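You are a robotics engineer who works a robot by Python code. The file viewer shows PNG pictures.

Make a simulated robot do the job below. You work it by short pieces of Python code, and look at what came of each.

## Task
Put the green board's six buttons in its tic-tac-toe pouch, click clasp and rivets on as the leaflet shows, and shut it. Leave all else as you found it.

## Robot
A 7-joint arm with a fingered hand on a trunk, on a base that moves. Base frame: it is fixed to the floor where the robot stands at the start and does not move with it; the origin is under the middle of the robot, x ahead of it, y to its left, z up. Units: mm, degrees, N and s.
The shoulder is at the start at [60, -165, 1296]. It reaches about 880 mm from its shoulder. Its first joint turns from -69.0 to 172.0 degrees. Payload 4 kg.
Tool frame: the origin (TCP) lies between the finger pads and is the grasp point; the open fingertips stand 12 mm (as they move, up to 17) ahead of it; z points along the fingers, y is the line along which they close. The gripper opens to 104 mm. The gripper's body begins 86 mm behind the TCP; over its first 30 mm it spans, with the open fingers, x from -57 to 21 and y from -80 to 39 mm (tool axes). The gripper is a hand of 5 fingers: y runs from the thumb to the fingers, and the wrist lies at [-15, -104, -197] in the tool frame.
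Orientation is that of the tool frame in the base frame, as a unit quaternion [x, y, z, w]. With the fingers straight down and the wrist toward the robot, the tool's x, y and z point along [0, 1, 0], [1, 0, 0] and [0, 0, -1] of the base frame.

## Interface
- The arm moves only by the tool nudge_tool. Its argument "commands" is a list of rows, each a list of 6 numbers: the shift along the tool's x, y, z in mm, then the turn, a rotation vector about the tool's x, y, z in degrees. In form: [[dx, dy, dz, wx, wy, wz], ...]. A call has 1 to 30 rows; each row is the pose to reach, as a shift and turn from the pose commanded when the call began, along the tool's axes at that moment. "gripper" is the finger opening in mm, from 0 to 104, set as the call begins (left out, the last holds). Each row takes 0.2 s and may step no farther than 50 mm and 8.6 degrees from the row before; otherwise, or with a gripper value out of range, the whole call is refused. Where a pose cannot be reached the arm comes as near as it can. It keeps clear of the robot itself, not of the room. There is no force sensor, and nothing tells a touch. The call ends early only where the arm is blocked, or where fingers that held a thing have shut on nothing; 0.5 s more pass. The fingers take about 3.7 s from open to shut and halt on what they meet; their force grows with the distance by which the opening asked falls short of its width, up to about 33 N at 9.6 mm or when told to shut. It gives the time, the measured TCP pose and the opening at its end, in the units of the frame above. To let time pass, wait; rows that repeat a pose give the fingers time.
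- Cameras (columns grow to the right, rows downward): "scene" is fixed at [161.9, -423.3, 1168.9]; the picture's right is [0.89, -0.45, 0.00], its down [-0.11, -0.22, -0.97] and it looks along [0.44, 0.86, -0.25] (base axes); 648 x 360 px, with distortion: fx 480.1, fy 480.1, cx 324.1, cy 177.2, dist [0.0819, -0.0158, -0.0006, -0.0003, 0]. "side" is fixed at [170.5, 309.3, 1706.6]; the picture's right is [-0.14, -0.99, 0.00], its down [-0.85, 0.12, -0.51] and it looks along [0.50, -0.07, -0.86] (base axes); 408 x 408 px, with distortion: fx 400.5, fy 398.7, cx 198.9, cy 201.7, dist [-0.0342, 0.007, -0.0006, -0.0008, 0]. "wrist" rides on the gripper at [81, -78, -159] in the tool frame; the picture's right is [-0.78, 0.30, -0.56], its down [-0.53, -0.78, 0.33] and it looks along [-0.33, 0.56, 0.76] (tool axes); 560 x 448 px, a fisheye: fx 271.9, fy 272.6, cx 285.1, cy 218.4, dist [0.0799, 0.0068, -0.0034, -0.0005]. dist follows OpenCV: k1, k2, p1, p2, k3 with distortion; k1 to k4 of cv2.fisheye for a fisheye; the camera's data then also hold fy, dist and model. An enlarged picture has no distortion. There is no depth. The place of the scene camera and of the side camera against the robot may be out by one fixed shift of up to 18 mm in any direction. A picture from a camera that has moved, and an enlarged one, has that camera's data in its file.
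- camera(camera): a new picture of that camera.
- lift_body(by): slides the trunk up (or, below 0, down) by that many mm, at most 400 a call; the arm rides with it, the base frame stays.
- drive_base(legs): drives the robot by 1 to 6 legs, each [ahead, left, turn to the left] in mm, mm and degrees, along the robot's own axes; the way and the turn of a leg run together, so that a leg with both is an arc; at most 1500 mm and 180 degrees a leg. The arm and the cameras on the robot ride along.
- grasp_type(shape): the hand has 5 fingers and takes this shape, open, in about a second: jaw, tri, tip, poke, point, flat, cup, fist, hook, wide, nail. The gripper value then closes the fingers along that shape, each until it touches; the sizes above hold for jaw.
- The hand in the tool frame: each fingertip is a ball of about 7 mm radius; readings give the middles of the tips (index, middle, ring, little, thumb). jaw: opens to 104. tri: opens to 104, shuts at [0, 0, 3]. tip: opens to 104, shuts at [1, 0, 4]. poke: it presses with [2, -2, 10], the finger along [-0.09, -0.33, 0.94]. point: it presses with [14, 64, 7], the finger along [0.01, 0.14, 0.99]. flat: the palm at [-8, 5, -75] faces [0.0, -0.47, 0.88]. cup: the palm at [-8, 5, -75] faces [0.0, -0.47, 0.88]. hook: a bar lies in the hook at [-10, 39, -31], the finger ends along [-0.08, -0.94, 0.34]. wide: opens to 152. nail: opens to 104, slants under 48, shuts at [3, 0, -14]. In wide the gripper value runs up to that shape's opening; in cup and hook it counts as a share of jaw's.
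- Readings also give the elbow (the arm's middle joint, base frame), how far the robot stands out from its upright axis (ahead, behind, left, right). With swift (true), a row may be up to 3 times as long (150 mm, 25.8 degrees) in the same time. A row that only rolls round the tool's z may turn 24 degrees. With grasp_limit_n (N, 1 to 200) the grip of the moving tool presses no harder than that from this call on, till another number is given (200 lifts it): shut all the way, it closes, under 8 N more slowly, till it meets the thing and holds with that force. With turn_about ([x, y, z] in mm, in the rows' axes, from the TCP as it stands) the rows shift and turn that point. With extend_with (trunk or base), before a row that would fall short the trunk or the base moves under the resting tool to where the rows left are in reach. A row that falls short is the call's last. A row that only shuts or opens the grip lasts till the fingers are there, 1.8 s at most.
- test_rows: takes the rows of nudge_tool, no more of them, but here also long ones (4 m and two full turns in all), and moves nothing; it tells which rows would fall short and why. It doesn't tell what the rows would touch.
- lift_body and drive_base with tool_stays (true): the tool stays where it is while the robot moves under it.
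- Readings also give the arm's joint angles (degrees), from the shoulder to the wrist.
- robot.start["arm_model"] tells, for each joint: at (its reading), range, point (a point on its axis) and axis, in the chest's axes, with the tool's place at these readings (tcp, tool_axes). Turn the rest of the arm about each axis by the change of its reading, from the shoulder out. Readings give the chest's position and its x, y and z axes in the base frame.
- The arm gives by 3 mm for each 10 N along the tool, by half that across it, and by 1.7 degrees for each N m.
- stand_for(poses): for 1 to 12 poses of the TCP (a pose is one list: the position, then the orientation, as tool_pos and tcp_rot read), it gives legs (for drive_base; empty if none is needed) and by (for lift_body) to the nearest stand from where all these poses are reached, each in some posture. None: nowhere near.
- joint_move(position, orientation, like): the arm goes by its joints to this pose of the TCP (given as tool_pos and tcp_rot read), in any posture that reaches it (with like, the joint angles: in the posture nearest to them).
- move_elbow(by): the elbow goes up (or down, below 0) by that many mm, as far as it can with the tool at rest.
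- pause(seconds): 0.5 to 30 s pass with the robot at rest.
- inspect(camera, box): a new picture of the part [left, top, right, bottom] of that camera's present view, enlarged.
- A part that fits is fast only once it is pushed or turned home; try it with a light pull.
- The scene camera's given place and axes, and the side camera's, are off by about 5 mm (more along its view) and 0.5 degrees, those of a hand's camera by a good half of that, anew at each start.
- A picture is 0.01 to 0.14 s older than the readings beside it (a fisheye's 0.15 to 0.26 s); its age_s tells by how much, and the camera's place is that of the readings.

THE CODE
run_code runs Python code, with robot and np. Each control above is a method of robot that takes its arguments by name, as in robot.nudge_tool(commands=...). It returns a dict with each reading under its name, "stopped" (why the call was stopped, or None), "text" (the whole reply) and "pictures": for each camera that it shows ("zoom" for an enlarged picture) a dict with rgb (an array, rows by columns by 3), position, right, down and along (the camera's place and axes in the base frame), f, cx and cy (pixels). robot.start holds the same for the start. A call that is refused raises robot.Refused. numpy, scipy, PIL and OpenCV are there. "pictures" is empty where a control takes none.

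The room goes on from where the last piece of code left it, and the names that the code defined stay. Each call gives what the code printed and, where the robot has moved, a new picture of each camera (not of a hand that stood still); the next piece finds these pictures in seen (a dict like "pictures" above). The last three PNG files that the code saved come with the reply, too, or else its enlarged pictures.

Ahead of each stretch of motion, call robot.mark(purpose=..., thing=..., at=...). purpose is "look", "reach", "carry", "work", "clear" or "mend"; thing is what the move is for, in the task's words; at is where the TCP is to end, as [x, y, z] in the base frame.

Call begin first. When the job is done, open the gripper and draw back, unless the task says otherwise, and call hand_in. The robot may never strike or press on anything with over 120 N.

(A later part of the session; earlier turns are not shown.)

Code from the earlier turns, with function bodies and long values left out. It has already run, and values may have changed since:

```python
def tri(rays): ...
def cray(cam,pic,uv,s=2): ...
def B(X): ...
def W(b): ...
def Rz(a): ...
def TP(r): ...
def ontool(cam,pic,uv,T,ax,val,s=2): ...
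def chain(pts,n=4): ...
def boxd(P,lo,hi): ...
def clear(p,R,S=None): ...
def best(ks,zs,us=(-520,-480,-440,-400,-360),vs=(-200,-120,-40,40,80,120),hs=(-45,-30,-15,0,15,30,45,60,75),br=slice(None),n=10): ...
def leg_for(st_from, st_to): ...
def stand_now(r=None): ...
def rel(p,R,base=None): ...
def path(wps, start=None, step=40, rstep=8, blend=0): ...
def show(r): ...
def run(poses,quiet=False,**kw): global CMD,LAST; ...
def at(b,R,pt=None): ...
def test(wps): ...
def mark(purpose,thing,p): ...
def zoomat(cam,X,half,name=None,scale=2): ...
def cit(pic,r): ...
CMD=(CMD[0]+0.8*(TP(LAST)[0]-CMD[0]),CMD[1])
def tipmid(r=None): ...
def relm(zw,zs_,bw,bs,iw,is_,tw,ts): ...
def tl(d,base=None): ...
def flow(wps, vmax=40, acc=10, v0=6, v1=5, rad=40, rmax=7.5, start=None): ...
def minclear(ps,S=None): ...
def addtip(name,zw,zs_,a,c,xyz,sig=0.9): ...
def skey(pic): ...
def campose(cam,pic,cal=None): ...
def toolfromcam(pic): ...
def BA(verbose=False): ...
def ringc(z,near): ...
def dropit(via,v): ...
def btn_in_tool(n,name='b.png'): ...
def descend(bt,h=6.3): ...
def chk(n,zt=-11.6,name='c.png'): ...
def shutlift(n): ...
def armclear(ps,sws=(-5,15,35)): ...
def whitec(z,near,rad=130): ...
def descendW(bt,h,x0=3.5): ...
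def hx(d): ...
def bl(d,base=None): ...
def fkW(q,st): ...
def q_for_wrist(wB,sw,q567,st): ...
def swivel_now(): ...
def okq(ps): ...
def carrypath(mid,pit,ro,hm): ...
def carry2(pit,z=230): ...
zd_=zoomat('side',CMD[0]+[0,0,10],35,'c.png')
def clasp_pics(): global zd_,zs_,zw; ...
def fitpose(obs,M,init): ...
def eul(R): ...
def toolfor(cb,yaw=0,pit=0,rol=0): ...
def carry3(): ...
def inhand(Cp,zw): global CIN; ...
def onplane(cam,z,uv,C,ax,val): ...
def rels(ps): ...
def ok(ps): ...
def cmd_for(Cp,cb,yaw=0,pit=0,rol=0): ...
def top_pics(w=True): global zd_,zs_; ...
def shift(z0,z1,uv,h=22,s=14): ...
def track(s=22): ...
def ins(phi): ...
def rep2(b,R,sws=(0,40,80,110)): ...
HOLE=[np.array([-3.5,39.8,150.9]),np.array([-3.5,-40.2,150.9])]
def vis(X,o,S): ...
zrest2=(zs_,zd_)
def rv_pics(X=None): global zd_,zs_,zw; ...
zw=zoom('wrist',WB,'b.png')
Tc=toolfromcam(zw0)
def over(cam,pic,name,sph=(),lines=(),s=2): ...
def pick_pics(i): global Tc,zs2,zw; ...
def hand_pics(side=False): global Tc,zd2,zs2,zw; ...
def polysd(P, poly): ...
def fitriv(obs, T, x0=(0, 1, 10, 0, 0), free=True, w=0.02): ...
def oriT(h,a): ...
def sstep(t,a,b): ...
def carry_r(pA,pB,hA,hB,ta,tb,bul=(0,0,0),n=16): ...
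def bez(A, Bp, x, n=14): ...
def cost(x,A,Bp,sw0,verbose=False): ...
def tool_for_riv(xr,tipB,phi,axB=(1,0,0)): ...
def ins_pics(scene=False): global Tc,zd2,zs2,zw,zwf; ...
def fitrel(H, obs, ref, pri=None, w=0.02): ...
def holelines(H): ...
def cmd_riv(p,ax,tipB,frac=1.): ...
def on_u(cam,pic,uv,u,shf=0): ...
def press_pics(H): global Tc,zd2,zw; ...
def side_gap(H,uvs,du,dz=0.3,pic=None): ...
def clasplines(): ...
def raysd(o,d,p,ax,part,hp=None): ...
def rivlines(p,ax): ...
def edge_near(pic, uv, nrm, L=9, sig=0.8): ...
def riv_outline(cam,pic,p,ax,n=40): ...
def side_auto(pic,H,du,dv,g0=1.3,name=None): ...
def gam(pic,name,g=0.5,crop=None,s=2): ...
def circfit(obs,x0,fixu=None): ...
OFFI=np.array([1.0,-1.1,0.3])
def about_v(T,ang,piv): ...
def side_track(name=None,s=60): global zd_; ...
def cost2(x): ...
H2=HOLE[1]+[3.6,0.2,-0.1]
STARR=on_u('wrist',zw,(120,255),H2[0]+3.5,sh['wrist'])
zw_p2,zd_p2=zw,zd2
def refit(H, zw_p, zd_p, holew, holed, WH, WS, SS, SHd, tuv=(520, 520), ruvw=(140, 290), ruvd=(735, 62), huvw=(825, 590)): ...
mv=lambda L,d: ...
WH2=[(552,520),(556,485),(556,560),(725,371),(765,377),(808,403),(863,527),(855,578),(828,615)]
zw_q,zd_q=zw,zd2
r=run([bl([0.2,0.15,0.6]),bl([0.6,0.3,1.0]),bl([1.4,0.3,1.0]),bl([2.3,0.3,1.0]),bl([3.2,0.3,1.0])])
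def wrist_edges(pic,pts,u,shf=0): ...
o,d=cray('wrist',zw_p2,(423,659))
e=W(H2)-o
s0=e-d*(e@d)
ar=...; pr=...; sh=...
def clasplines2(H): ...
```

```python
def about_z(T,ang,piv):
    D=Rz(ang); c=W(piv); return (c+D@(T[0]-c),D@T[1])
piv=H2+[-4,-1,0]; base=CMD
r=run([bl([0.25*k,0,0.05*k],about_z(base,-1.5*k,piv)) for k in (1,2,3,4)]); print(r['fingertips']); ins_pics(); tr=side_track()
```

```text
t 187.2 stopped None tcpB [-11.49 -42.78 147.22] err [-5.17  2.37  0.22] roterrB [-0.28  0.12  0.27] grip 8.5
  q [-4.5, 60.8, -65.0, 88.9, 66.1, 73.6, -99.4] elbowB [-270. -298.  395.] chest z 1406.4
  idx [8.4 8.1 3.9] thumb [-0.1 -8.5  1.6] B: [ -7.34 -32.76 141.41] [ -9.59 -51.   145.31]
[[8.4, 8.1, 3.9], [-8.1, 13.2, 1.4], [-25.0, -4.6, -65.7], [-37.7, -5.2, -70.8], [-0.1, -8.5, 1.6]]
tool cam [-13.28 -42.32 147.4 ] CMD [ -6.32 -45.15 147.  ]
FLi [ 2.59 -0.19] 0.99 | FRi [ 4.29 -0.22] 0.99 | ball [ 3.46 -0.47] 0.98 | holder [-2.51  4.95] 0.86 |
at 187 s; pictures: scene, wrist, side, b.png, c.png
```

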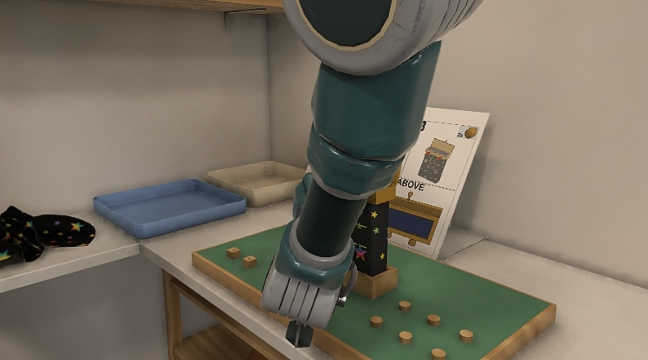

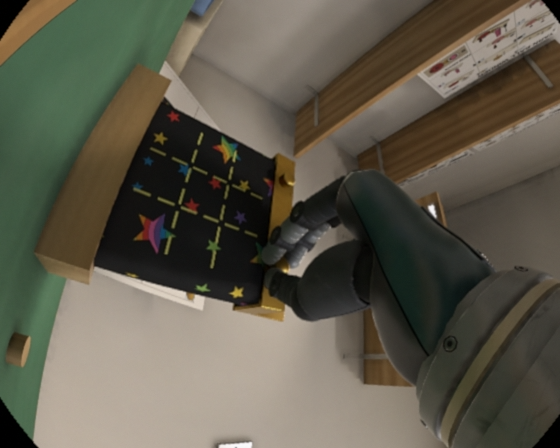

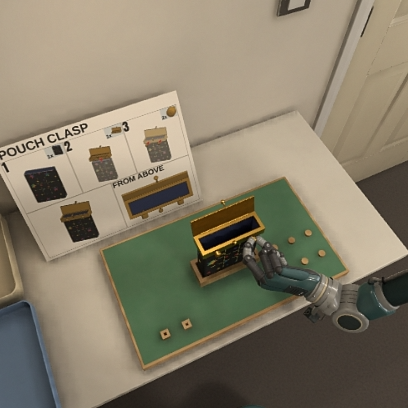

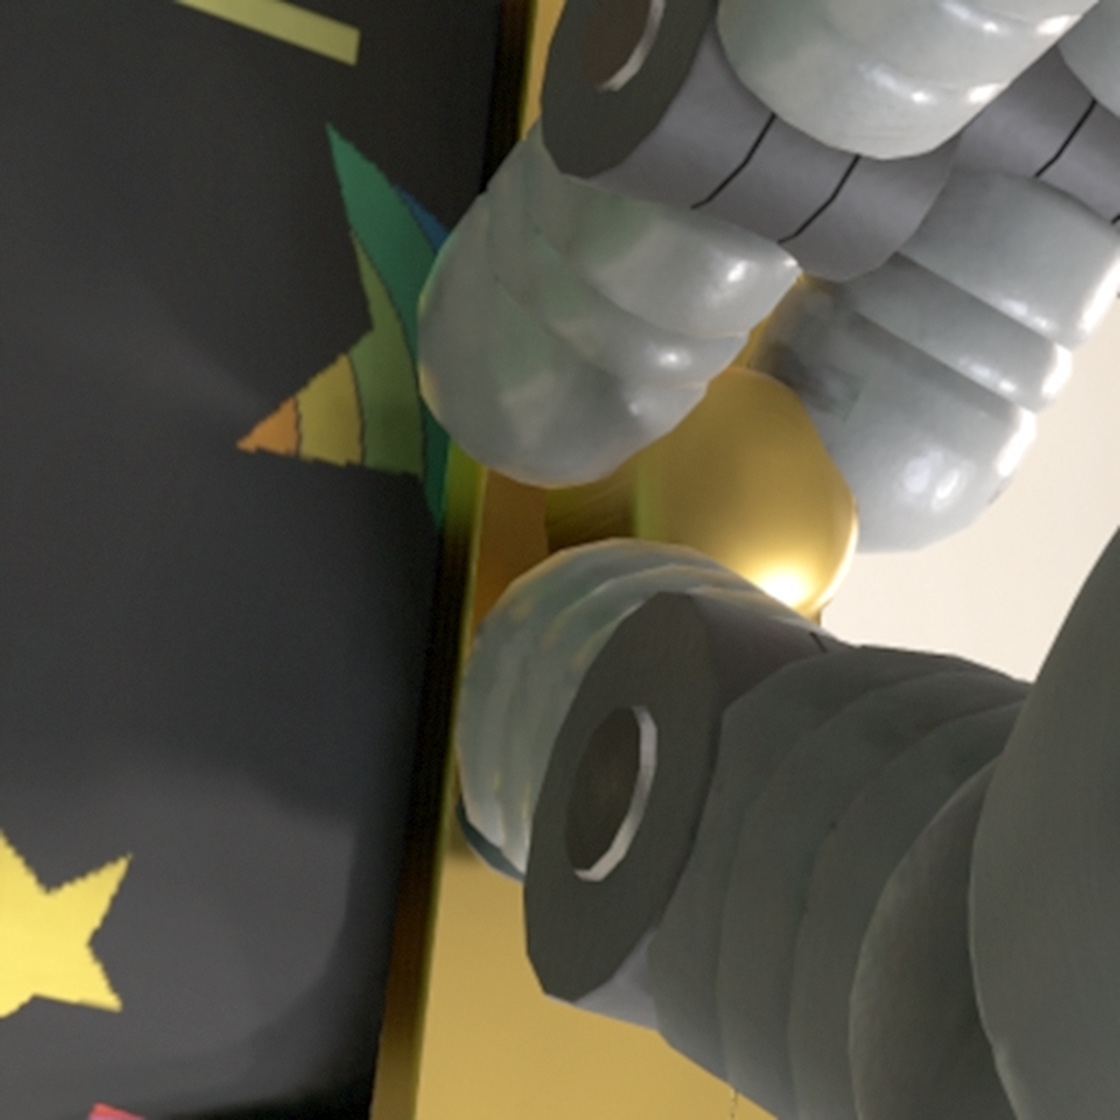

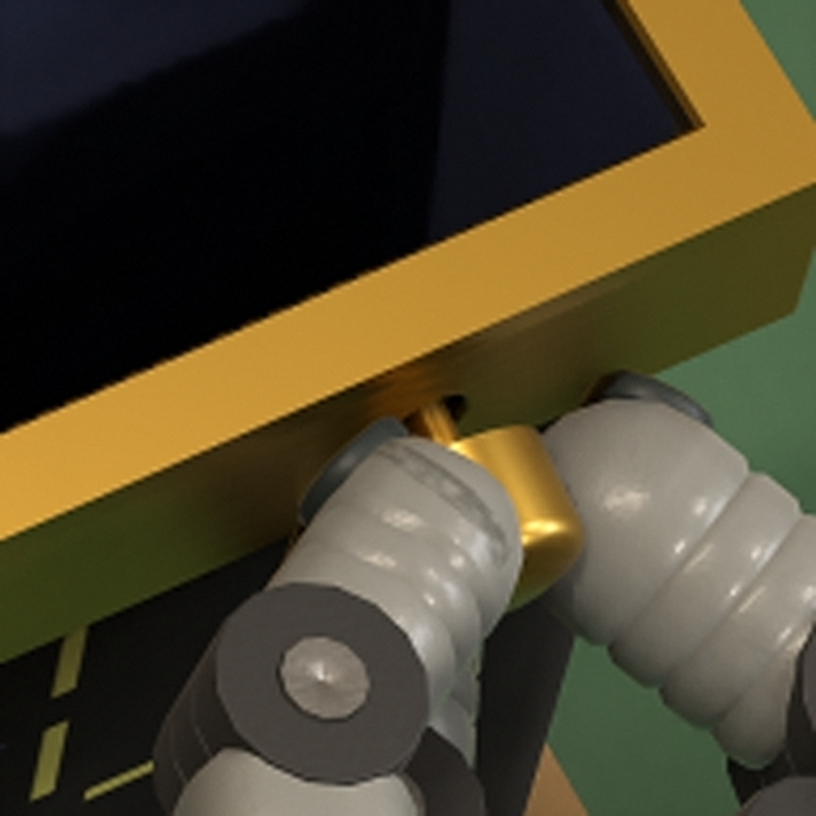

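```python
r=run([bl([-d,0,0]) for d in (0.8,2,3.5,5.5,9,13,17,20)],gripper=20); print(r['fingertips']); ins_pics(); tr=side_track()
du=tr[1][0]*0.82+tr[0][0]*0.18; dv=tr[1][1]; xs=side_auto(zd2,HOLE[1],du,dv,4.3)
```

```text
t 190.1 stopped None tcpB [-26.85 -44.26 146.62] err [-0.53  0.89 -0.38] roterrB [-0.23 -0.09 -0.01] grip 20.1
  q [-5.0, 61.1, -67.2, 90.2, 66.6, 75.9, -101.6] elbowB [-273. -301.  399.] chest z 1406.8
  idx [ 9.5 16.5  3.6] thumb [  0.2 -18.6   2.6] B: [-23.12 -25.85 141.86] [-23.63 -62.17 141.97]
[[9.5, 16.5, 3.6], [-9.4, 17.1, 4.4], [-25.2, -6.2, -55.1], [-36.7, -8.3, -61.6], [0.2, -18.6, 2.6]]
tool cam [-26.08 -43.55 145.54] CMD [-26.32 -45.15 147.  ]
FLi [1.94 0.15] 0.99 | FRi [2.61 0.14] 0.99 | ball [2.26 0.08] 0.97 | holder [2.11 0.6 ] 0.8 | 
face u [-1.31 -1.38] gap, v, yaw [ 4.43 -0.06 -2.21] n 18 rms 0.118 mean -0.051
at 190 s; pictures: scene, wrist, side, b.png, c.png
```

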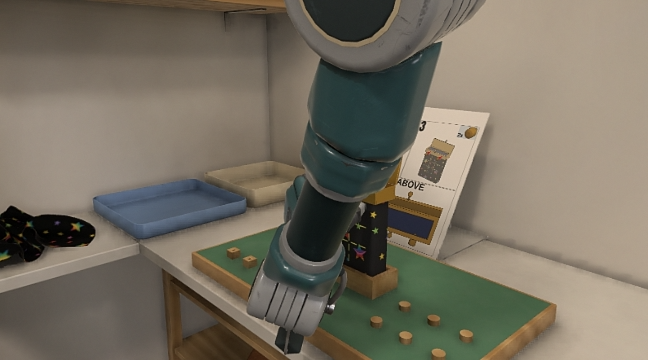

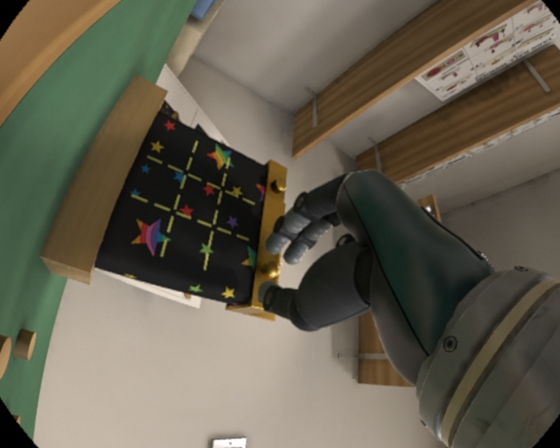

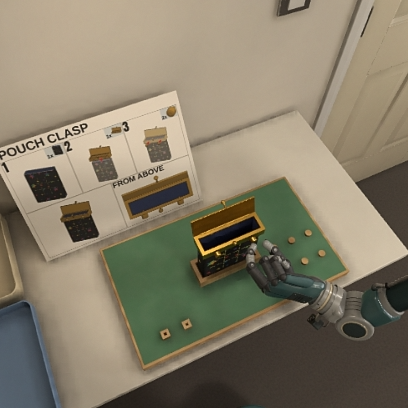

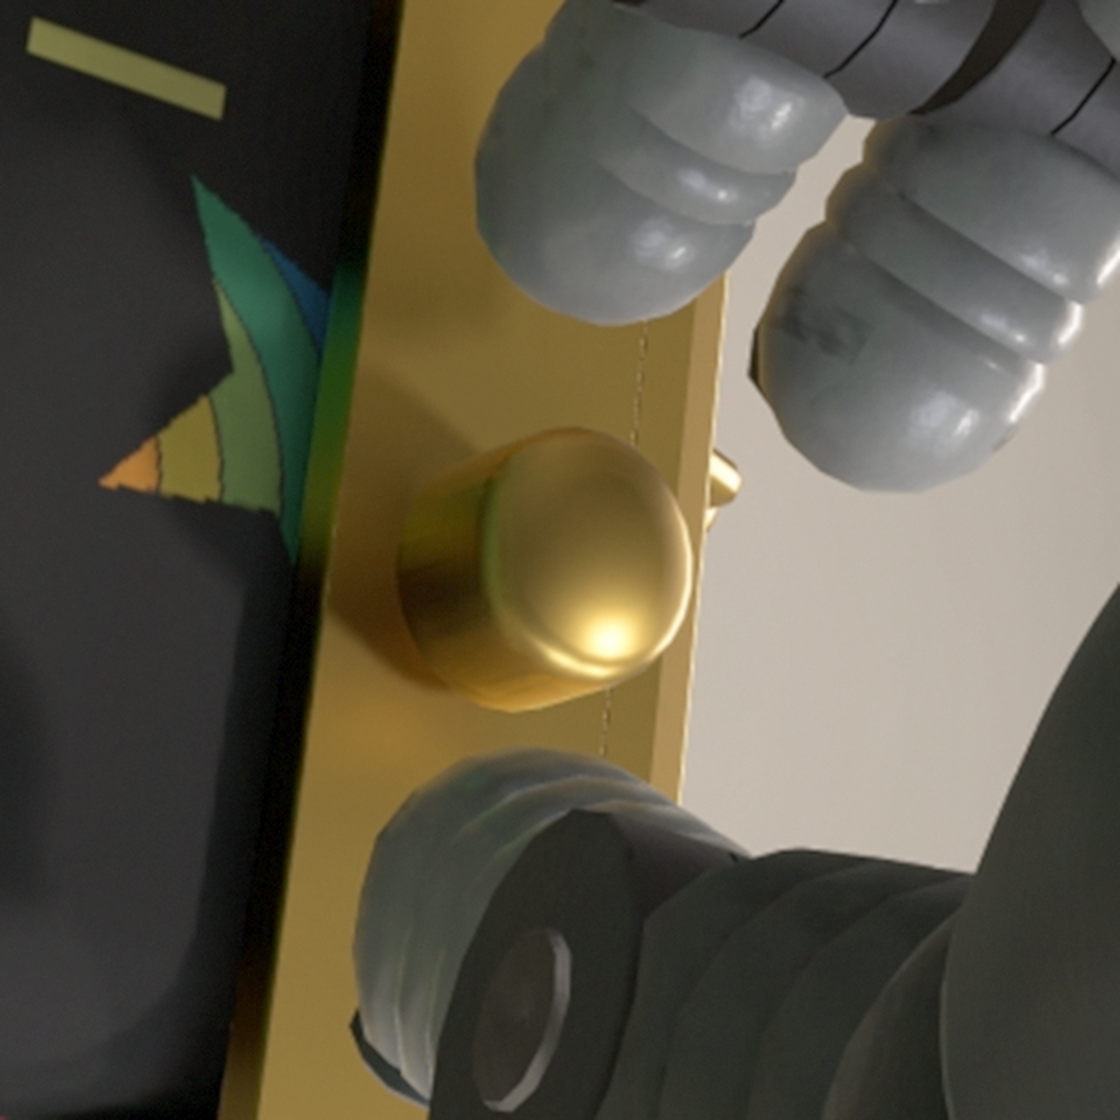

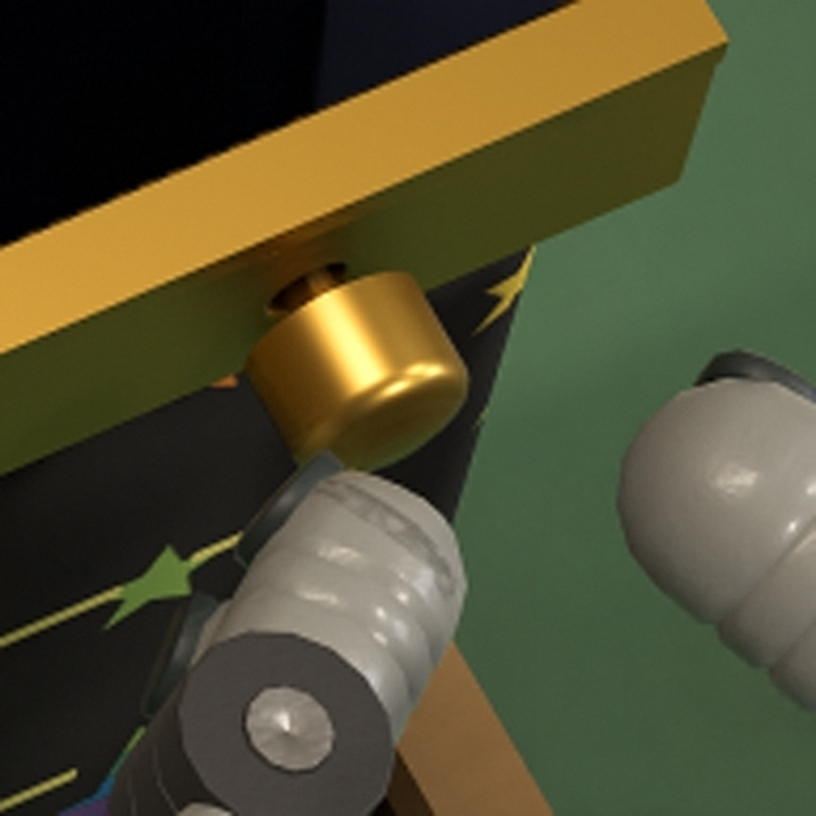

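```python
H2b=np.array([-1.35,-40.05,150.75]); SR_=STARR-H2+H2b
pr,ar,sh=fitrel(H2b,[('wrist',zw,'h',[(397,575),(408,515),(412,645),(460,695),(512,711),(580,696),(640,670),(680,622),(692,570),(672,500),(625,445),(570,428),(480,457)]),
 ('side',zd2,'h',[(246,366),(275,418),(412,274),(442,325),(468,378),(458,416),(420,452),(385,469),(305,301),(365,274)])],dict(wrist=(zw,(192,175),SR_),side=(zd2,(306,290))),pri=np.r_[H2b+[-4,0,0],0,0])
TH,e=tri([(cray('side',zd2,(730,492))[0]+sh['side'],cray('side',zd2,(730,492))[1]),(cray('wrist',zw,(537,932))[0]+sh['wrist'],cray('wrist',zw,(537,932))[1])]); print('thumb',B(TH),e,B(Tc[0]+sh['wrist']+Tc[1]@[0,-18.5,2.7]),'head top',B(pr-9.3*ar))
```

```text
wrist cam shift [-0.19 -0.86  1.07]
side cam shift [-0.09 -0.16  0.02]
res [-0.1  -0.13  0.05 -0.08 -0.07  0.01 -0.21 -0.05  0.04 -0.1  -0.01 -0.05 -0.18  0.03 -0.14  0.07 -0.06 -0.1  -0.03  0.12  0.03 -0.01  0.01]
underside-hole [-3.07 -0.42 -0.48] tip-hole [ 7.31 -0.66 -1.04] tilt left/up deg [-1.3  -3.05]
in tool [-1.01  4.   22.12] [ 6.64 -3.94]
thumb [-23.15 -61.66 142.2 ] [0.1, 0.1] [-22.97 -62.26 142.17] head top [-13.7  -40.26 150.76]
at 190 s; pictures: none, as the robot has not moved
```

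```python
p3=bl([-1.8,21.2,8.7]); p4=bl([9,21.2,8.7])
mark('work','second rivet',p4[0])
r=run([bl([-1.8,2,0.8]),bl([-2.5,7,2.9]),bl([-2.6,13,5.3]),bl([-2.3,18.5,7.6]),p3]+path([p4+(1.6,)],start=p3),grasp_limit_n=200); print(r['fingertips'])
press_pics(H2b); tr=side_track('a.png'); du=tr[1][0]*0.82+tr[0][0]*0.18; dv=tr[1][1]; xs=side_auto(zd2,HOLE[1],du,dv,1.5)
```

```text
t 192.7 stopped None tcpB [-22.37 -22.95 156.02] err [-5.06  1.    0.32] roterrB [-0.1   0.14 -0.05] grip 20.3
  q [-4.2, 60.5, -66.1, 93.1, 67.7, 72.8, -104.3] elbowB [-274. -299.  393.] chest z 1407.0
  idx [ 9.5 16.5  3.6] thumb [  0.3 -19.5   3.1] B: [-18.66  -4.53 151.28] [-18.65 -41.69 151.03]
[[9.5, 16.5, 3.6], [-9.4, 17.1, 4.4], [-25.2, -6.2, -55.1], [-36.7, -8.3, -61.6], [0.3, -19.5, 3.1]]
tool cam [-22.58 -22.7  155.65] CMD [-17.32 -23.95 155.7 ]
FLi [4.23 0.32] 0.99 | FRi [4.57 0.23] 1.0 | ball [4.61 0.17] 0.96 | holder [ 0.51 12.19] 0.74 | 
face u [0.73 0.4 ] gap, v, yaw [ 1.11 -0.01  1.18] n 39 rms 0.125 mean 0.006
at 193 s; pictures: scene, wrist, side, b.png, c.png, a.png
```

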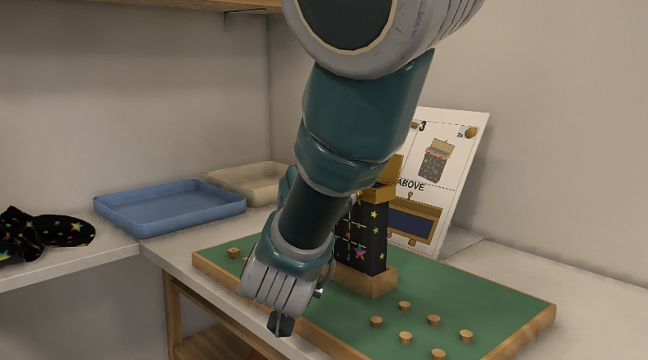

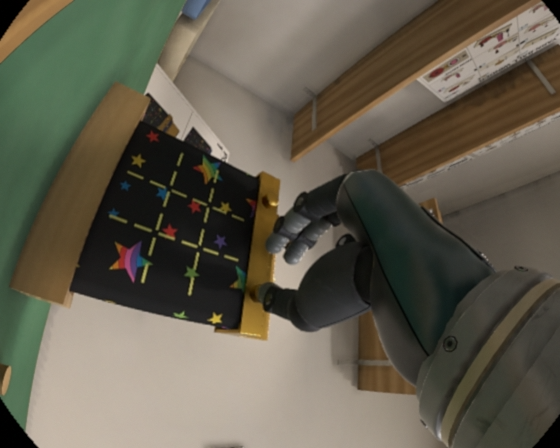

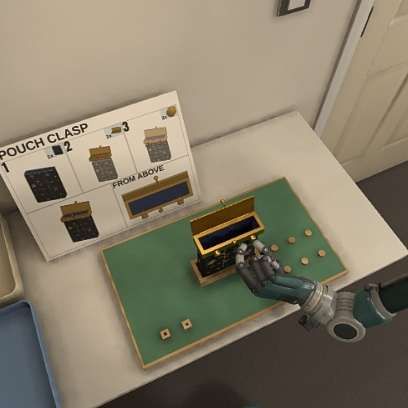

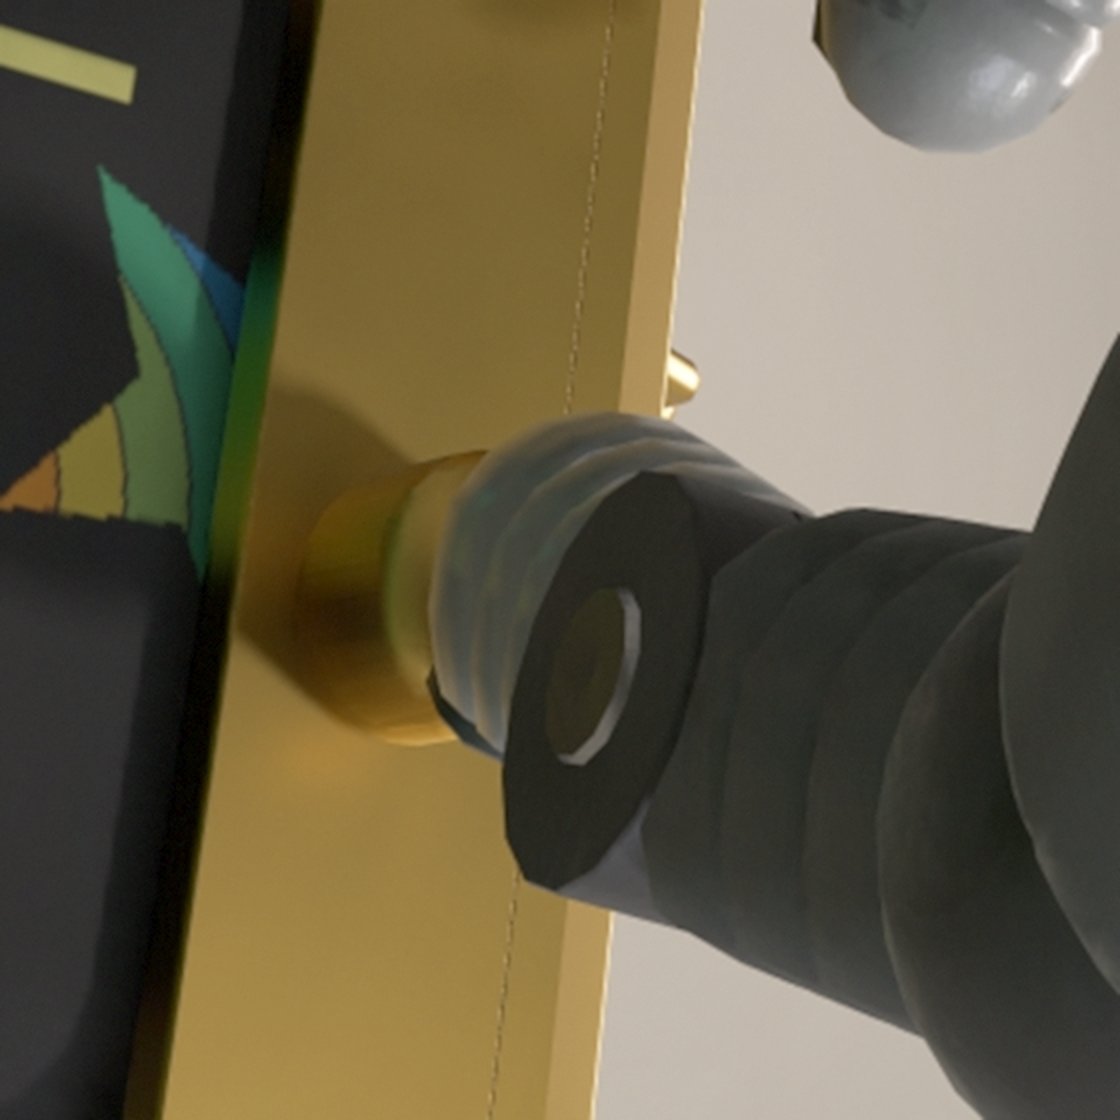

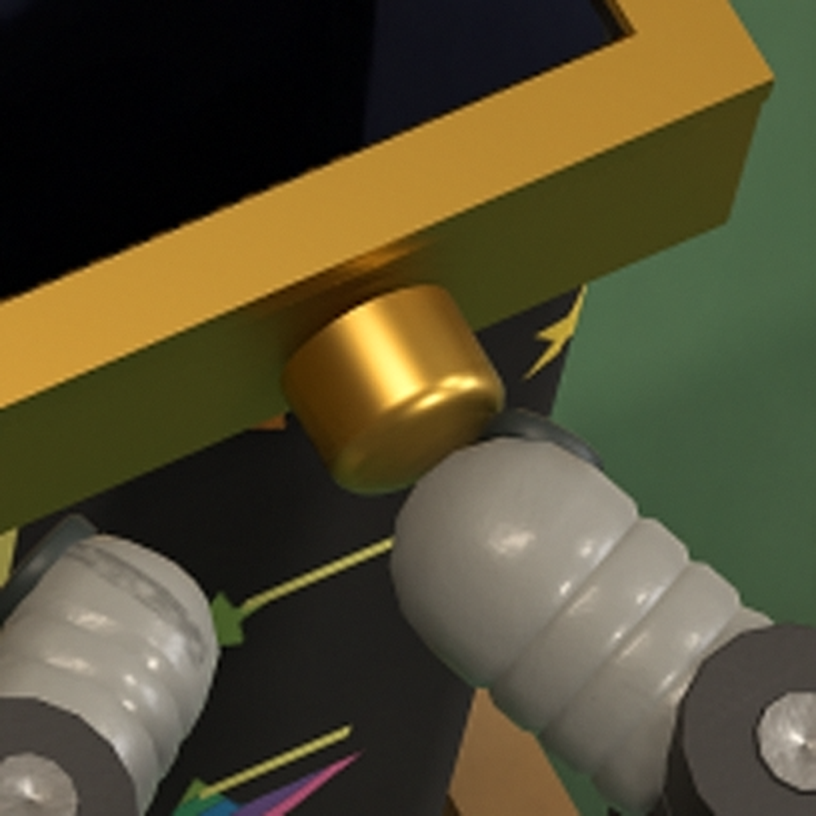

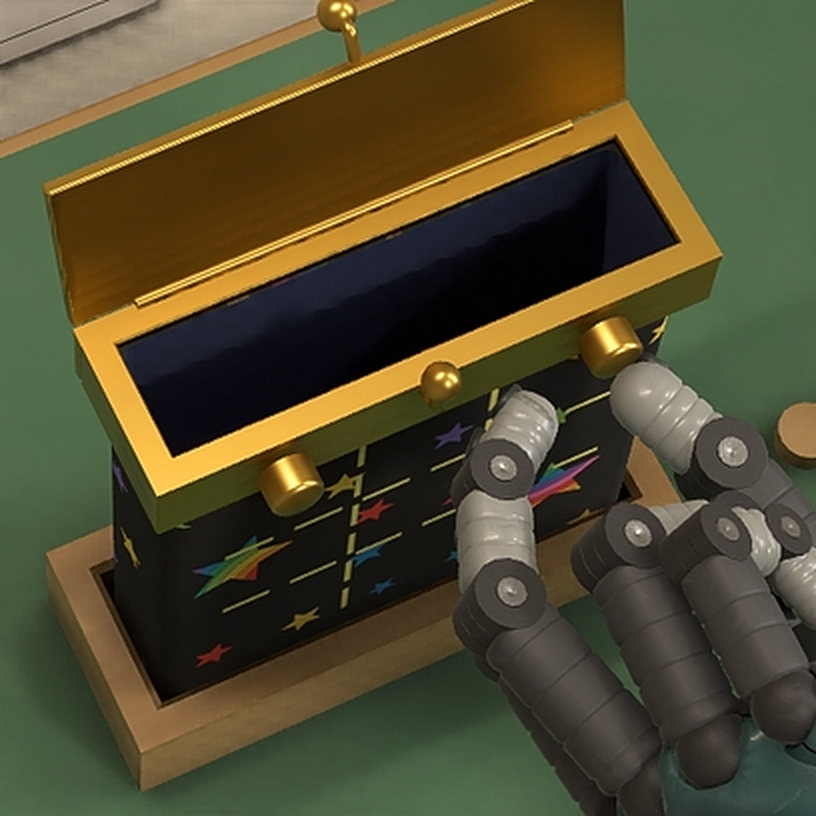

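```python
r=run(path([bl([2.2,0,0])+(0.8,)])); print(r['fingertips'])
press_pics(H2b); tr=side_track(); du=tr[1][0]*0.82+tr[0][0]*0.18; dv=tr[1][1]; xs=side_auto(zd2,HOLE[1],du,dv,1.2)
print('holder',shift(zrest2[1],zd_,(55,567),16,20))
zL=zoomat('side',W(HOLE[0]+[0,0,0]),12); side_auto(zL,HOLE[0],tr[0][0],tr[0][1],1.2);
```

```text
t 193.4 stopped None tcpB [-22.08 -23.35 155.62] err [-6.96  0.6  -0.08] roterrB [-0.1   0.14 -0.05] grip 20.4
  q [-4.2, 60.4, -66.0, 93.0, 67.7, 72.7, -104.2] elbowB [-274. -299.  393.] chest z 1407.0
  idx [ 9.5 16.5  3.6] thumb [ -1.  -18.5   3.8] B: [-18.36  -4.93 150.88] [-17.77 -41.44 152.19]
[[9.5, 16.5, 3.6], [-9.4, 17.1, 4.4], [-25.2, -6.2, -55.1], [-36.7, -8.3, -61.6], [-1.0, -18.5, 3.8]]
tool cam [-22.25 -23.03 155.21] CMD [-15.12 -23.95 155.7 ]
FLi [4.26 0.41] 1.0 | FRi [4.66 0.32] 0.99 | ball [4.67 0.28] 0.97 | holder [ 0.64 11.91] 0.74 | 
face u [0.83 0.48] gap, v, yaw [ 1.12 -0.03  1.13] n 37 rms 0.113 mean 0.012
holder (array([-6.  , -8.33]), np.float32(0.979859))
face u [0.83 0.49] gap, v, yaw [ 1.25 -0.18 -0.54] n 40 rms 0.045 mean 0.058
at 193 s; pictures: scene, wrist, side, b.png, c.png
```

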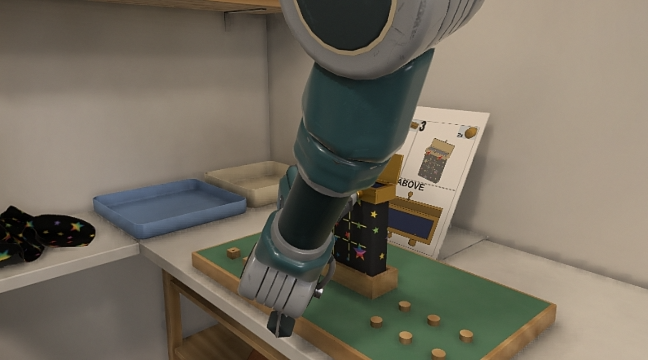

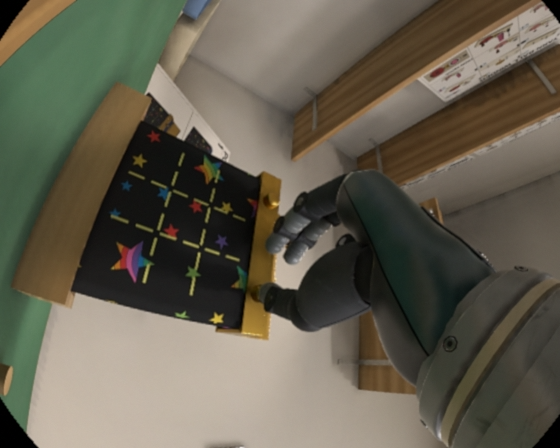

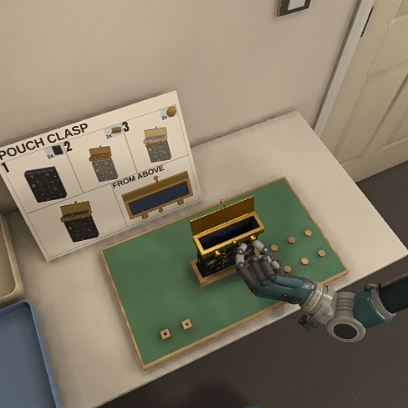

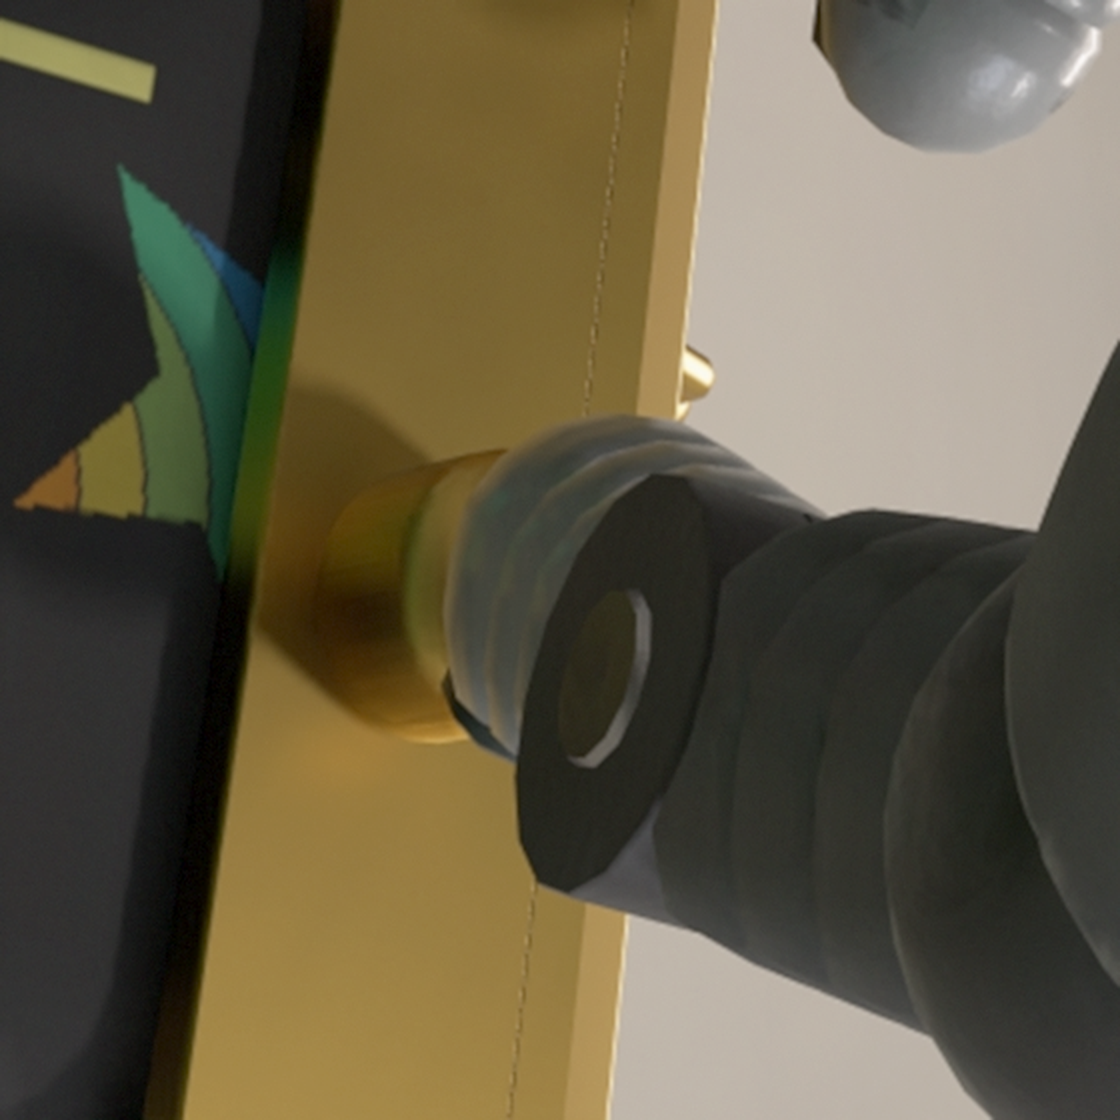

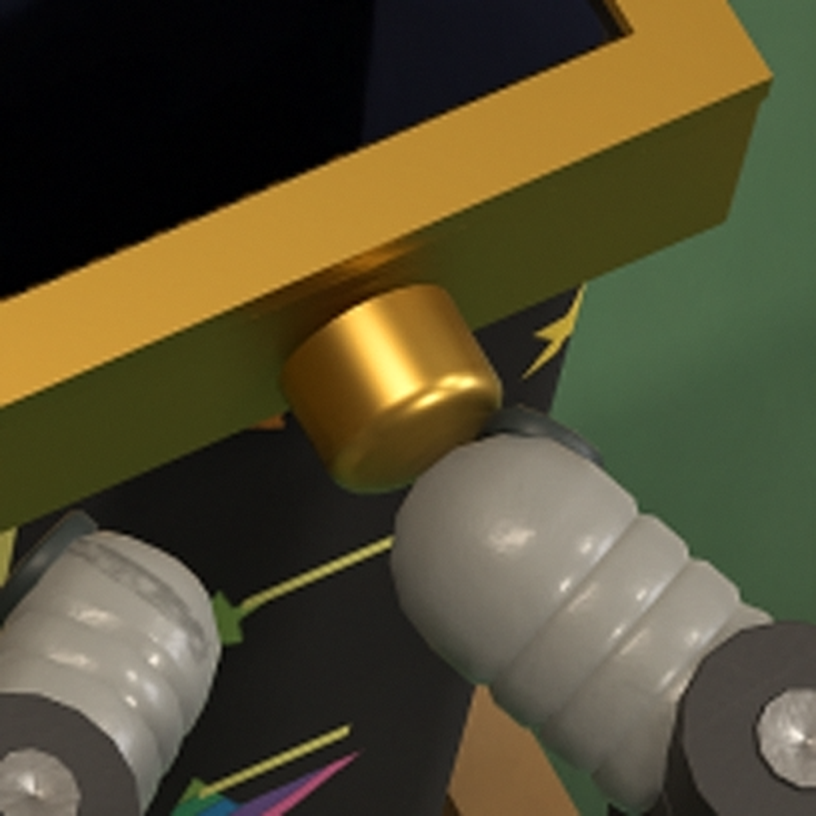

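```python
g=at(np.array([-1.2,-39.9,150.6])+OFFI,ins(75),[0.5,1.5,11.9]); bk=bl([-14,0,0])
ps=[bl([-2.5,0,0]),bl([-7,0,0]),bl([-11.5,0,0])]; ps+=flow([bk,bl([-14,0,0],g),g],vmax=9,acc=3,v0=4,v1=2,rad=4,rmax=4,start=ps[-1]); print(len(ps))
mark('reach','second rivet (light pull check)',g[0]); r=run(ps); print(r['fingertips']); ins_pics(); tr=side_track()
```

```text
10
t 195.7 stopped None tcpB [-12.77 -41.15 152.32] err [-0.67  1.43  1.32] roterrB [ 0.15 -0.32  0.01] grip 19.4
  q [-5.1, 63.0, -65.1, 93.9, 70.3, 71.1, -100.9] elbowB [-268. -311.  408.] chest z 1406.2
  idx [ 9.5 16.5  3.6] thumb [  0.1 -17.9   2.6] B: [ -9.15 -22.74 147.48] [-10.14 -58.4  147.56]
[[9.5, 16.5, 3.6], [-9.4, 17.1, 4.4], [-25.2, -6.2, -55.1], [-36.7, -8.3, -61.6], [0.1, -17.9, 2.6]]
tool cam [-12.68 -39.94 150.8 ] CMD [-12.1  -42.58 150.99]
FLi [3.3  0.35] 1.0 | FRi [3.59 0.3 ] 0.99 | ball [3.55 0.25] 0.98 | holder [-4.43 12.72] 0.84 |
at 196 s; pictures: scene, wrist, side, b.png, c.png
```

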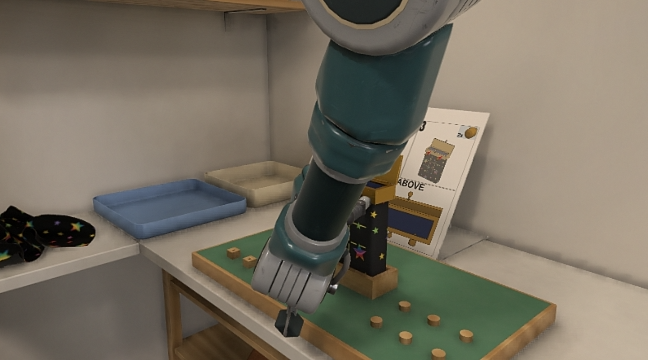

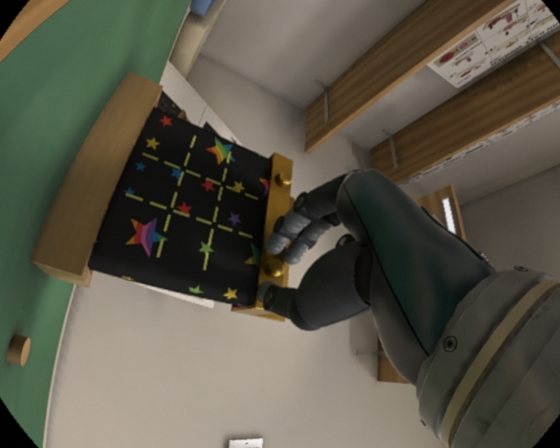

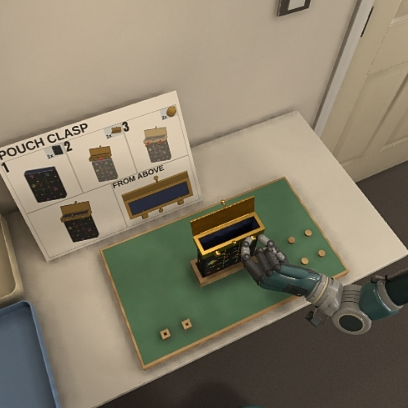

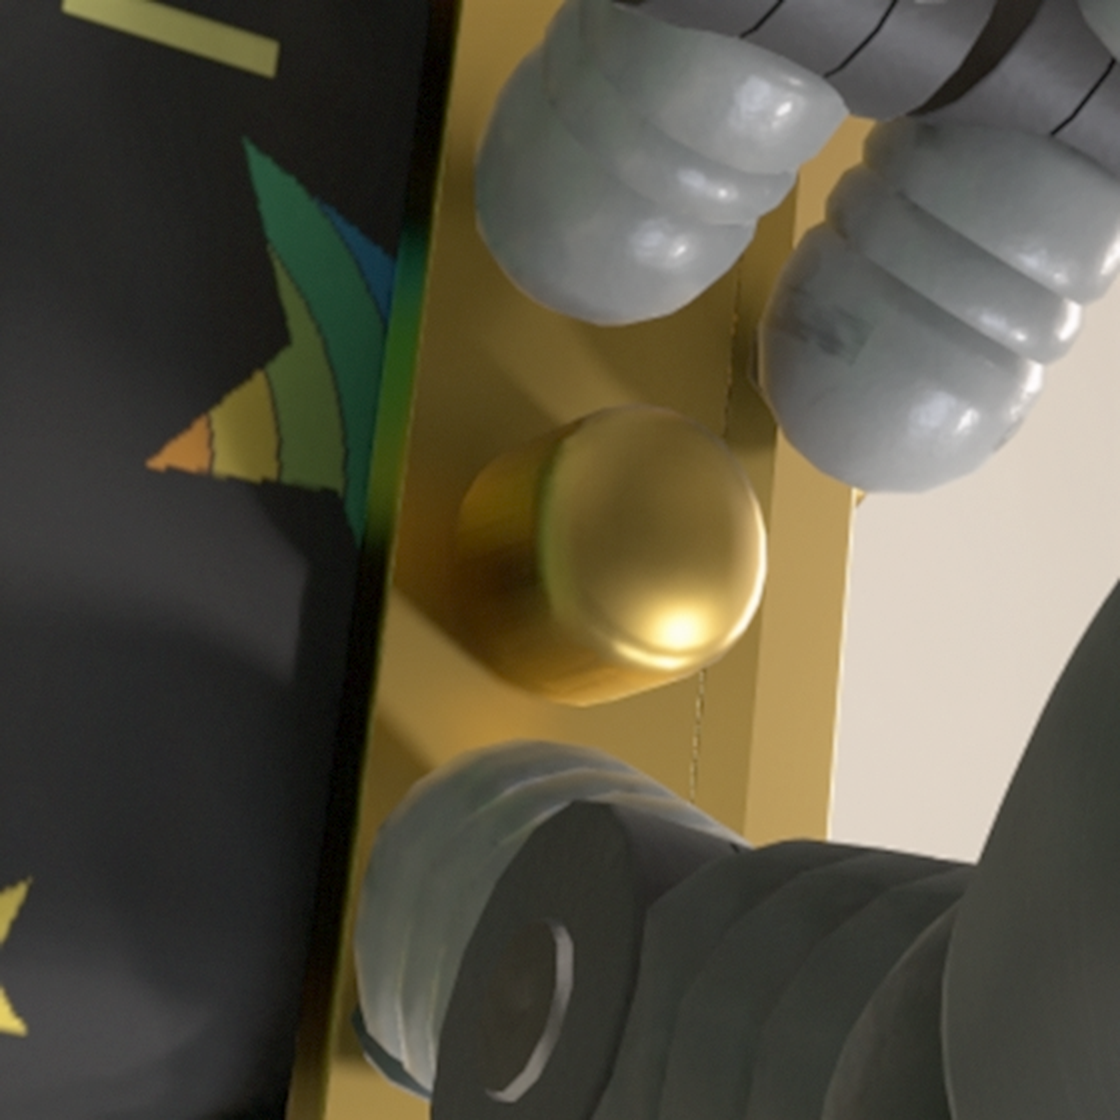

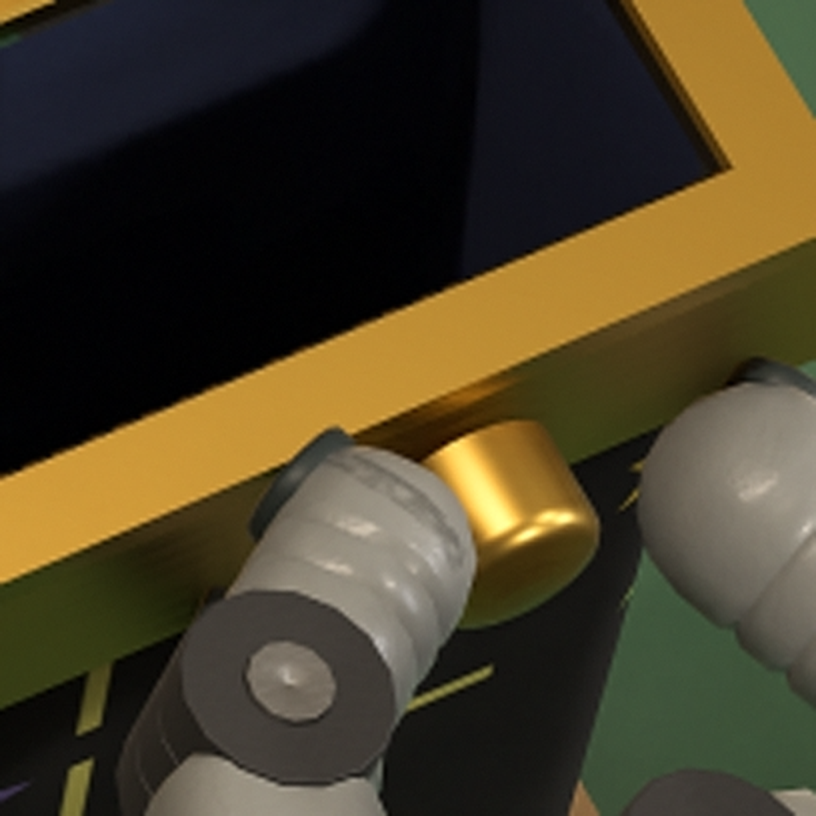

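```python
G2=bl([0.8,0,0]); pull=[about_v(G2,-a,[2.5,0,0]) for a in (0.4,1.1,1.9,2.6,3.2,3.7)]
mark('work','second rivet (light pull check)',pull[-1][0])
r=run([G2],gripper=0,grasp_limit_n=7); print(r['fingertips'])
if r['grip_width']>11: r=run([G2],gripper=0); print(r['fingertips'])
r=run(pull); print(r['fingertips']); ins_pics(); tr=side_track('a.png')
```

```text
t 197.3 stopped None tcpB [-12.58 -41.21 151.82] err [-1.28  1.37  0.82] roterrB [ 0.15 -0.32  0.01] grip 2.9
  q [-5.1, 63.0, -65.1, 93.8, 70.3, 71.0, -100.8] elbowB [-267. -307.  407.] chest z 1406.1
  idx [8.7 7.8 3.8] thumb [ -0.3 -10.2   2.9] B: [ -8.75 -31.4  145.48] [ -9.67 -51.13 149.46]
[[8.7, 7.8, 3.8], [-9.4, 10.6, 5.2], [-25.0, -7.7, -59.8], [-36.0, -6.6, -66.0], [-0.3, -10.2, 2.9]]
t 198.8 stopped None tcpB [-22.34 -40.7  149.62] err [-1.33  1.88 -0.17] roterrB [-0.    0.03 -0.1 ] grip 2.6
  q [-5.8, 61.1, -65.2, 91.6, 67.6, 74.3, -102.0] elbowB [-272. -303.  397.] chest z 1406.1
  idx [8.7 7.8 3.8] thumb [ -0.3 -10.2   2.9] B: [-18.13 -30.92 143.49] [-19.32 -50.63 147.46]
[[8.7, 7.8, 3.8], [-9.4, 10.6, 5.2], [-25.1, -4.9, -64.0], [-36.6, -6.4, -69.1], [-0.3, -10.2, 2.9]]
tool cam [-22.95 -41.78 149.34] CMD [-21.02 -42.58 149.79]
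FLi [-6.25  0.64] 0.99 | FRi [-5.86  0.45] 0.99 | ball [-7.01  0.8 ] 0.95 | holder [6.39 0.58] 0.78 |
at 199 s; pictures: scene, wrist, side, b.png, c.png, a.png
```

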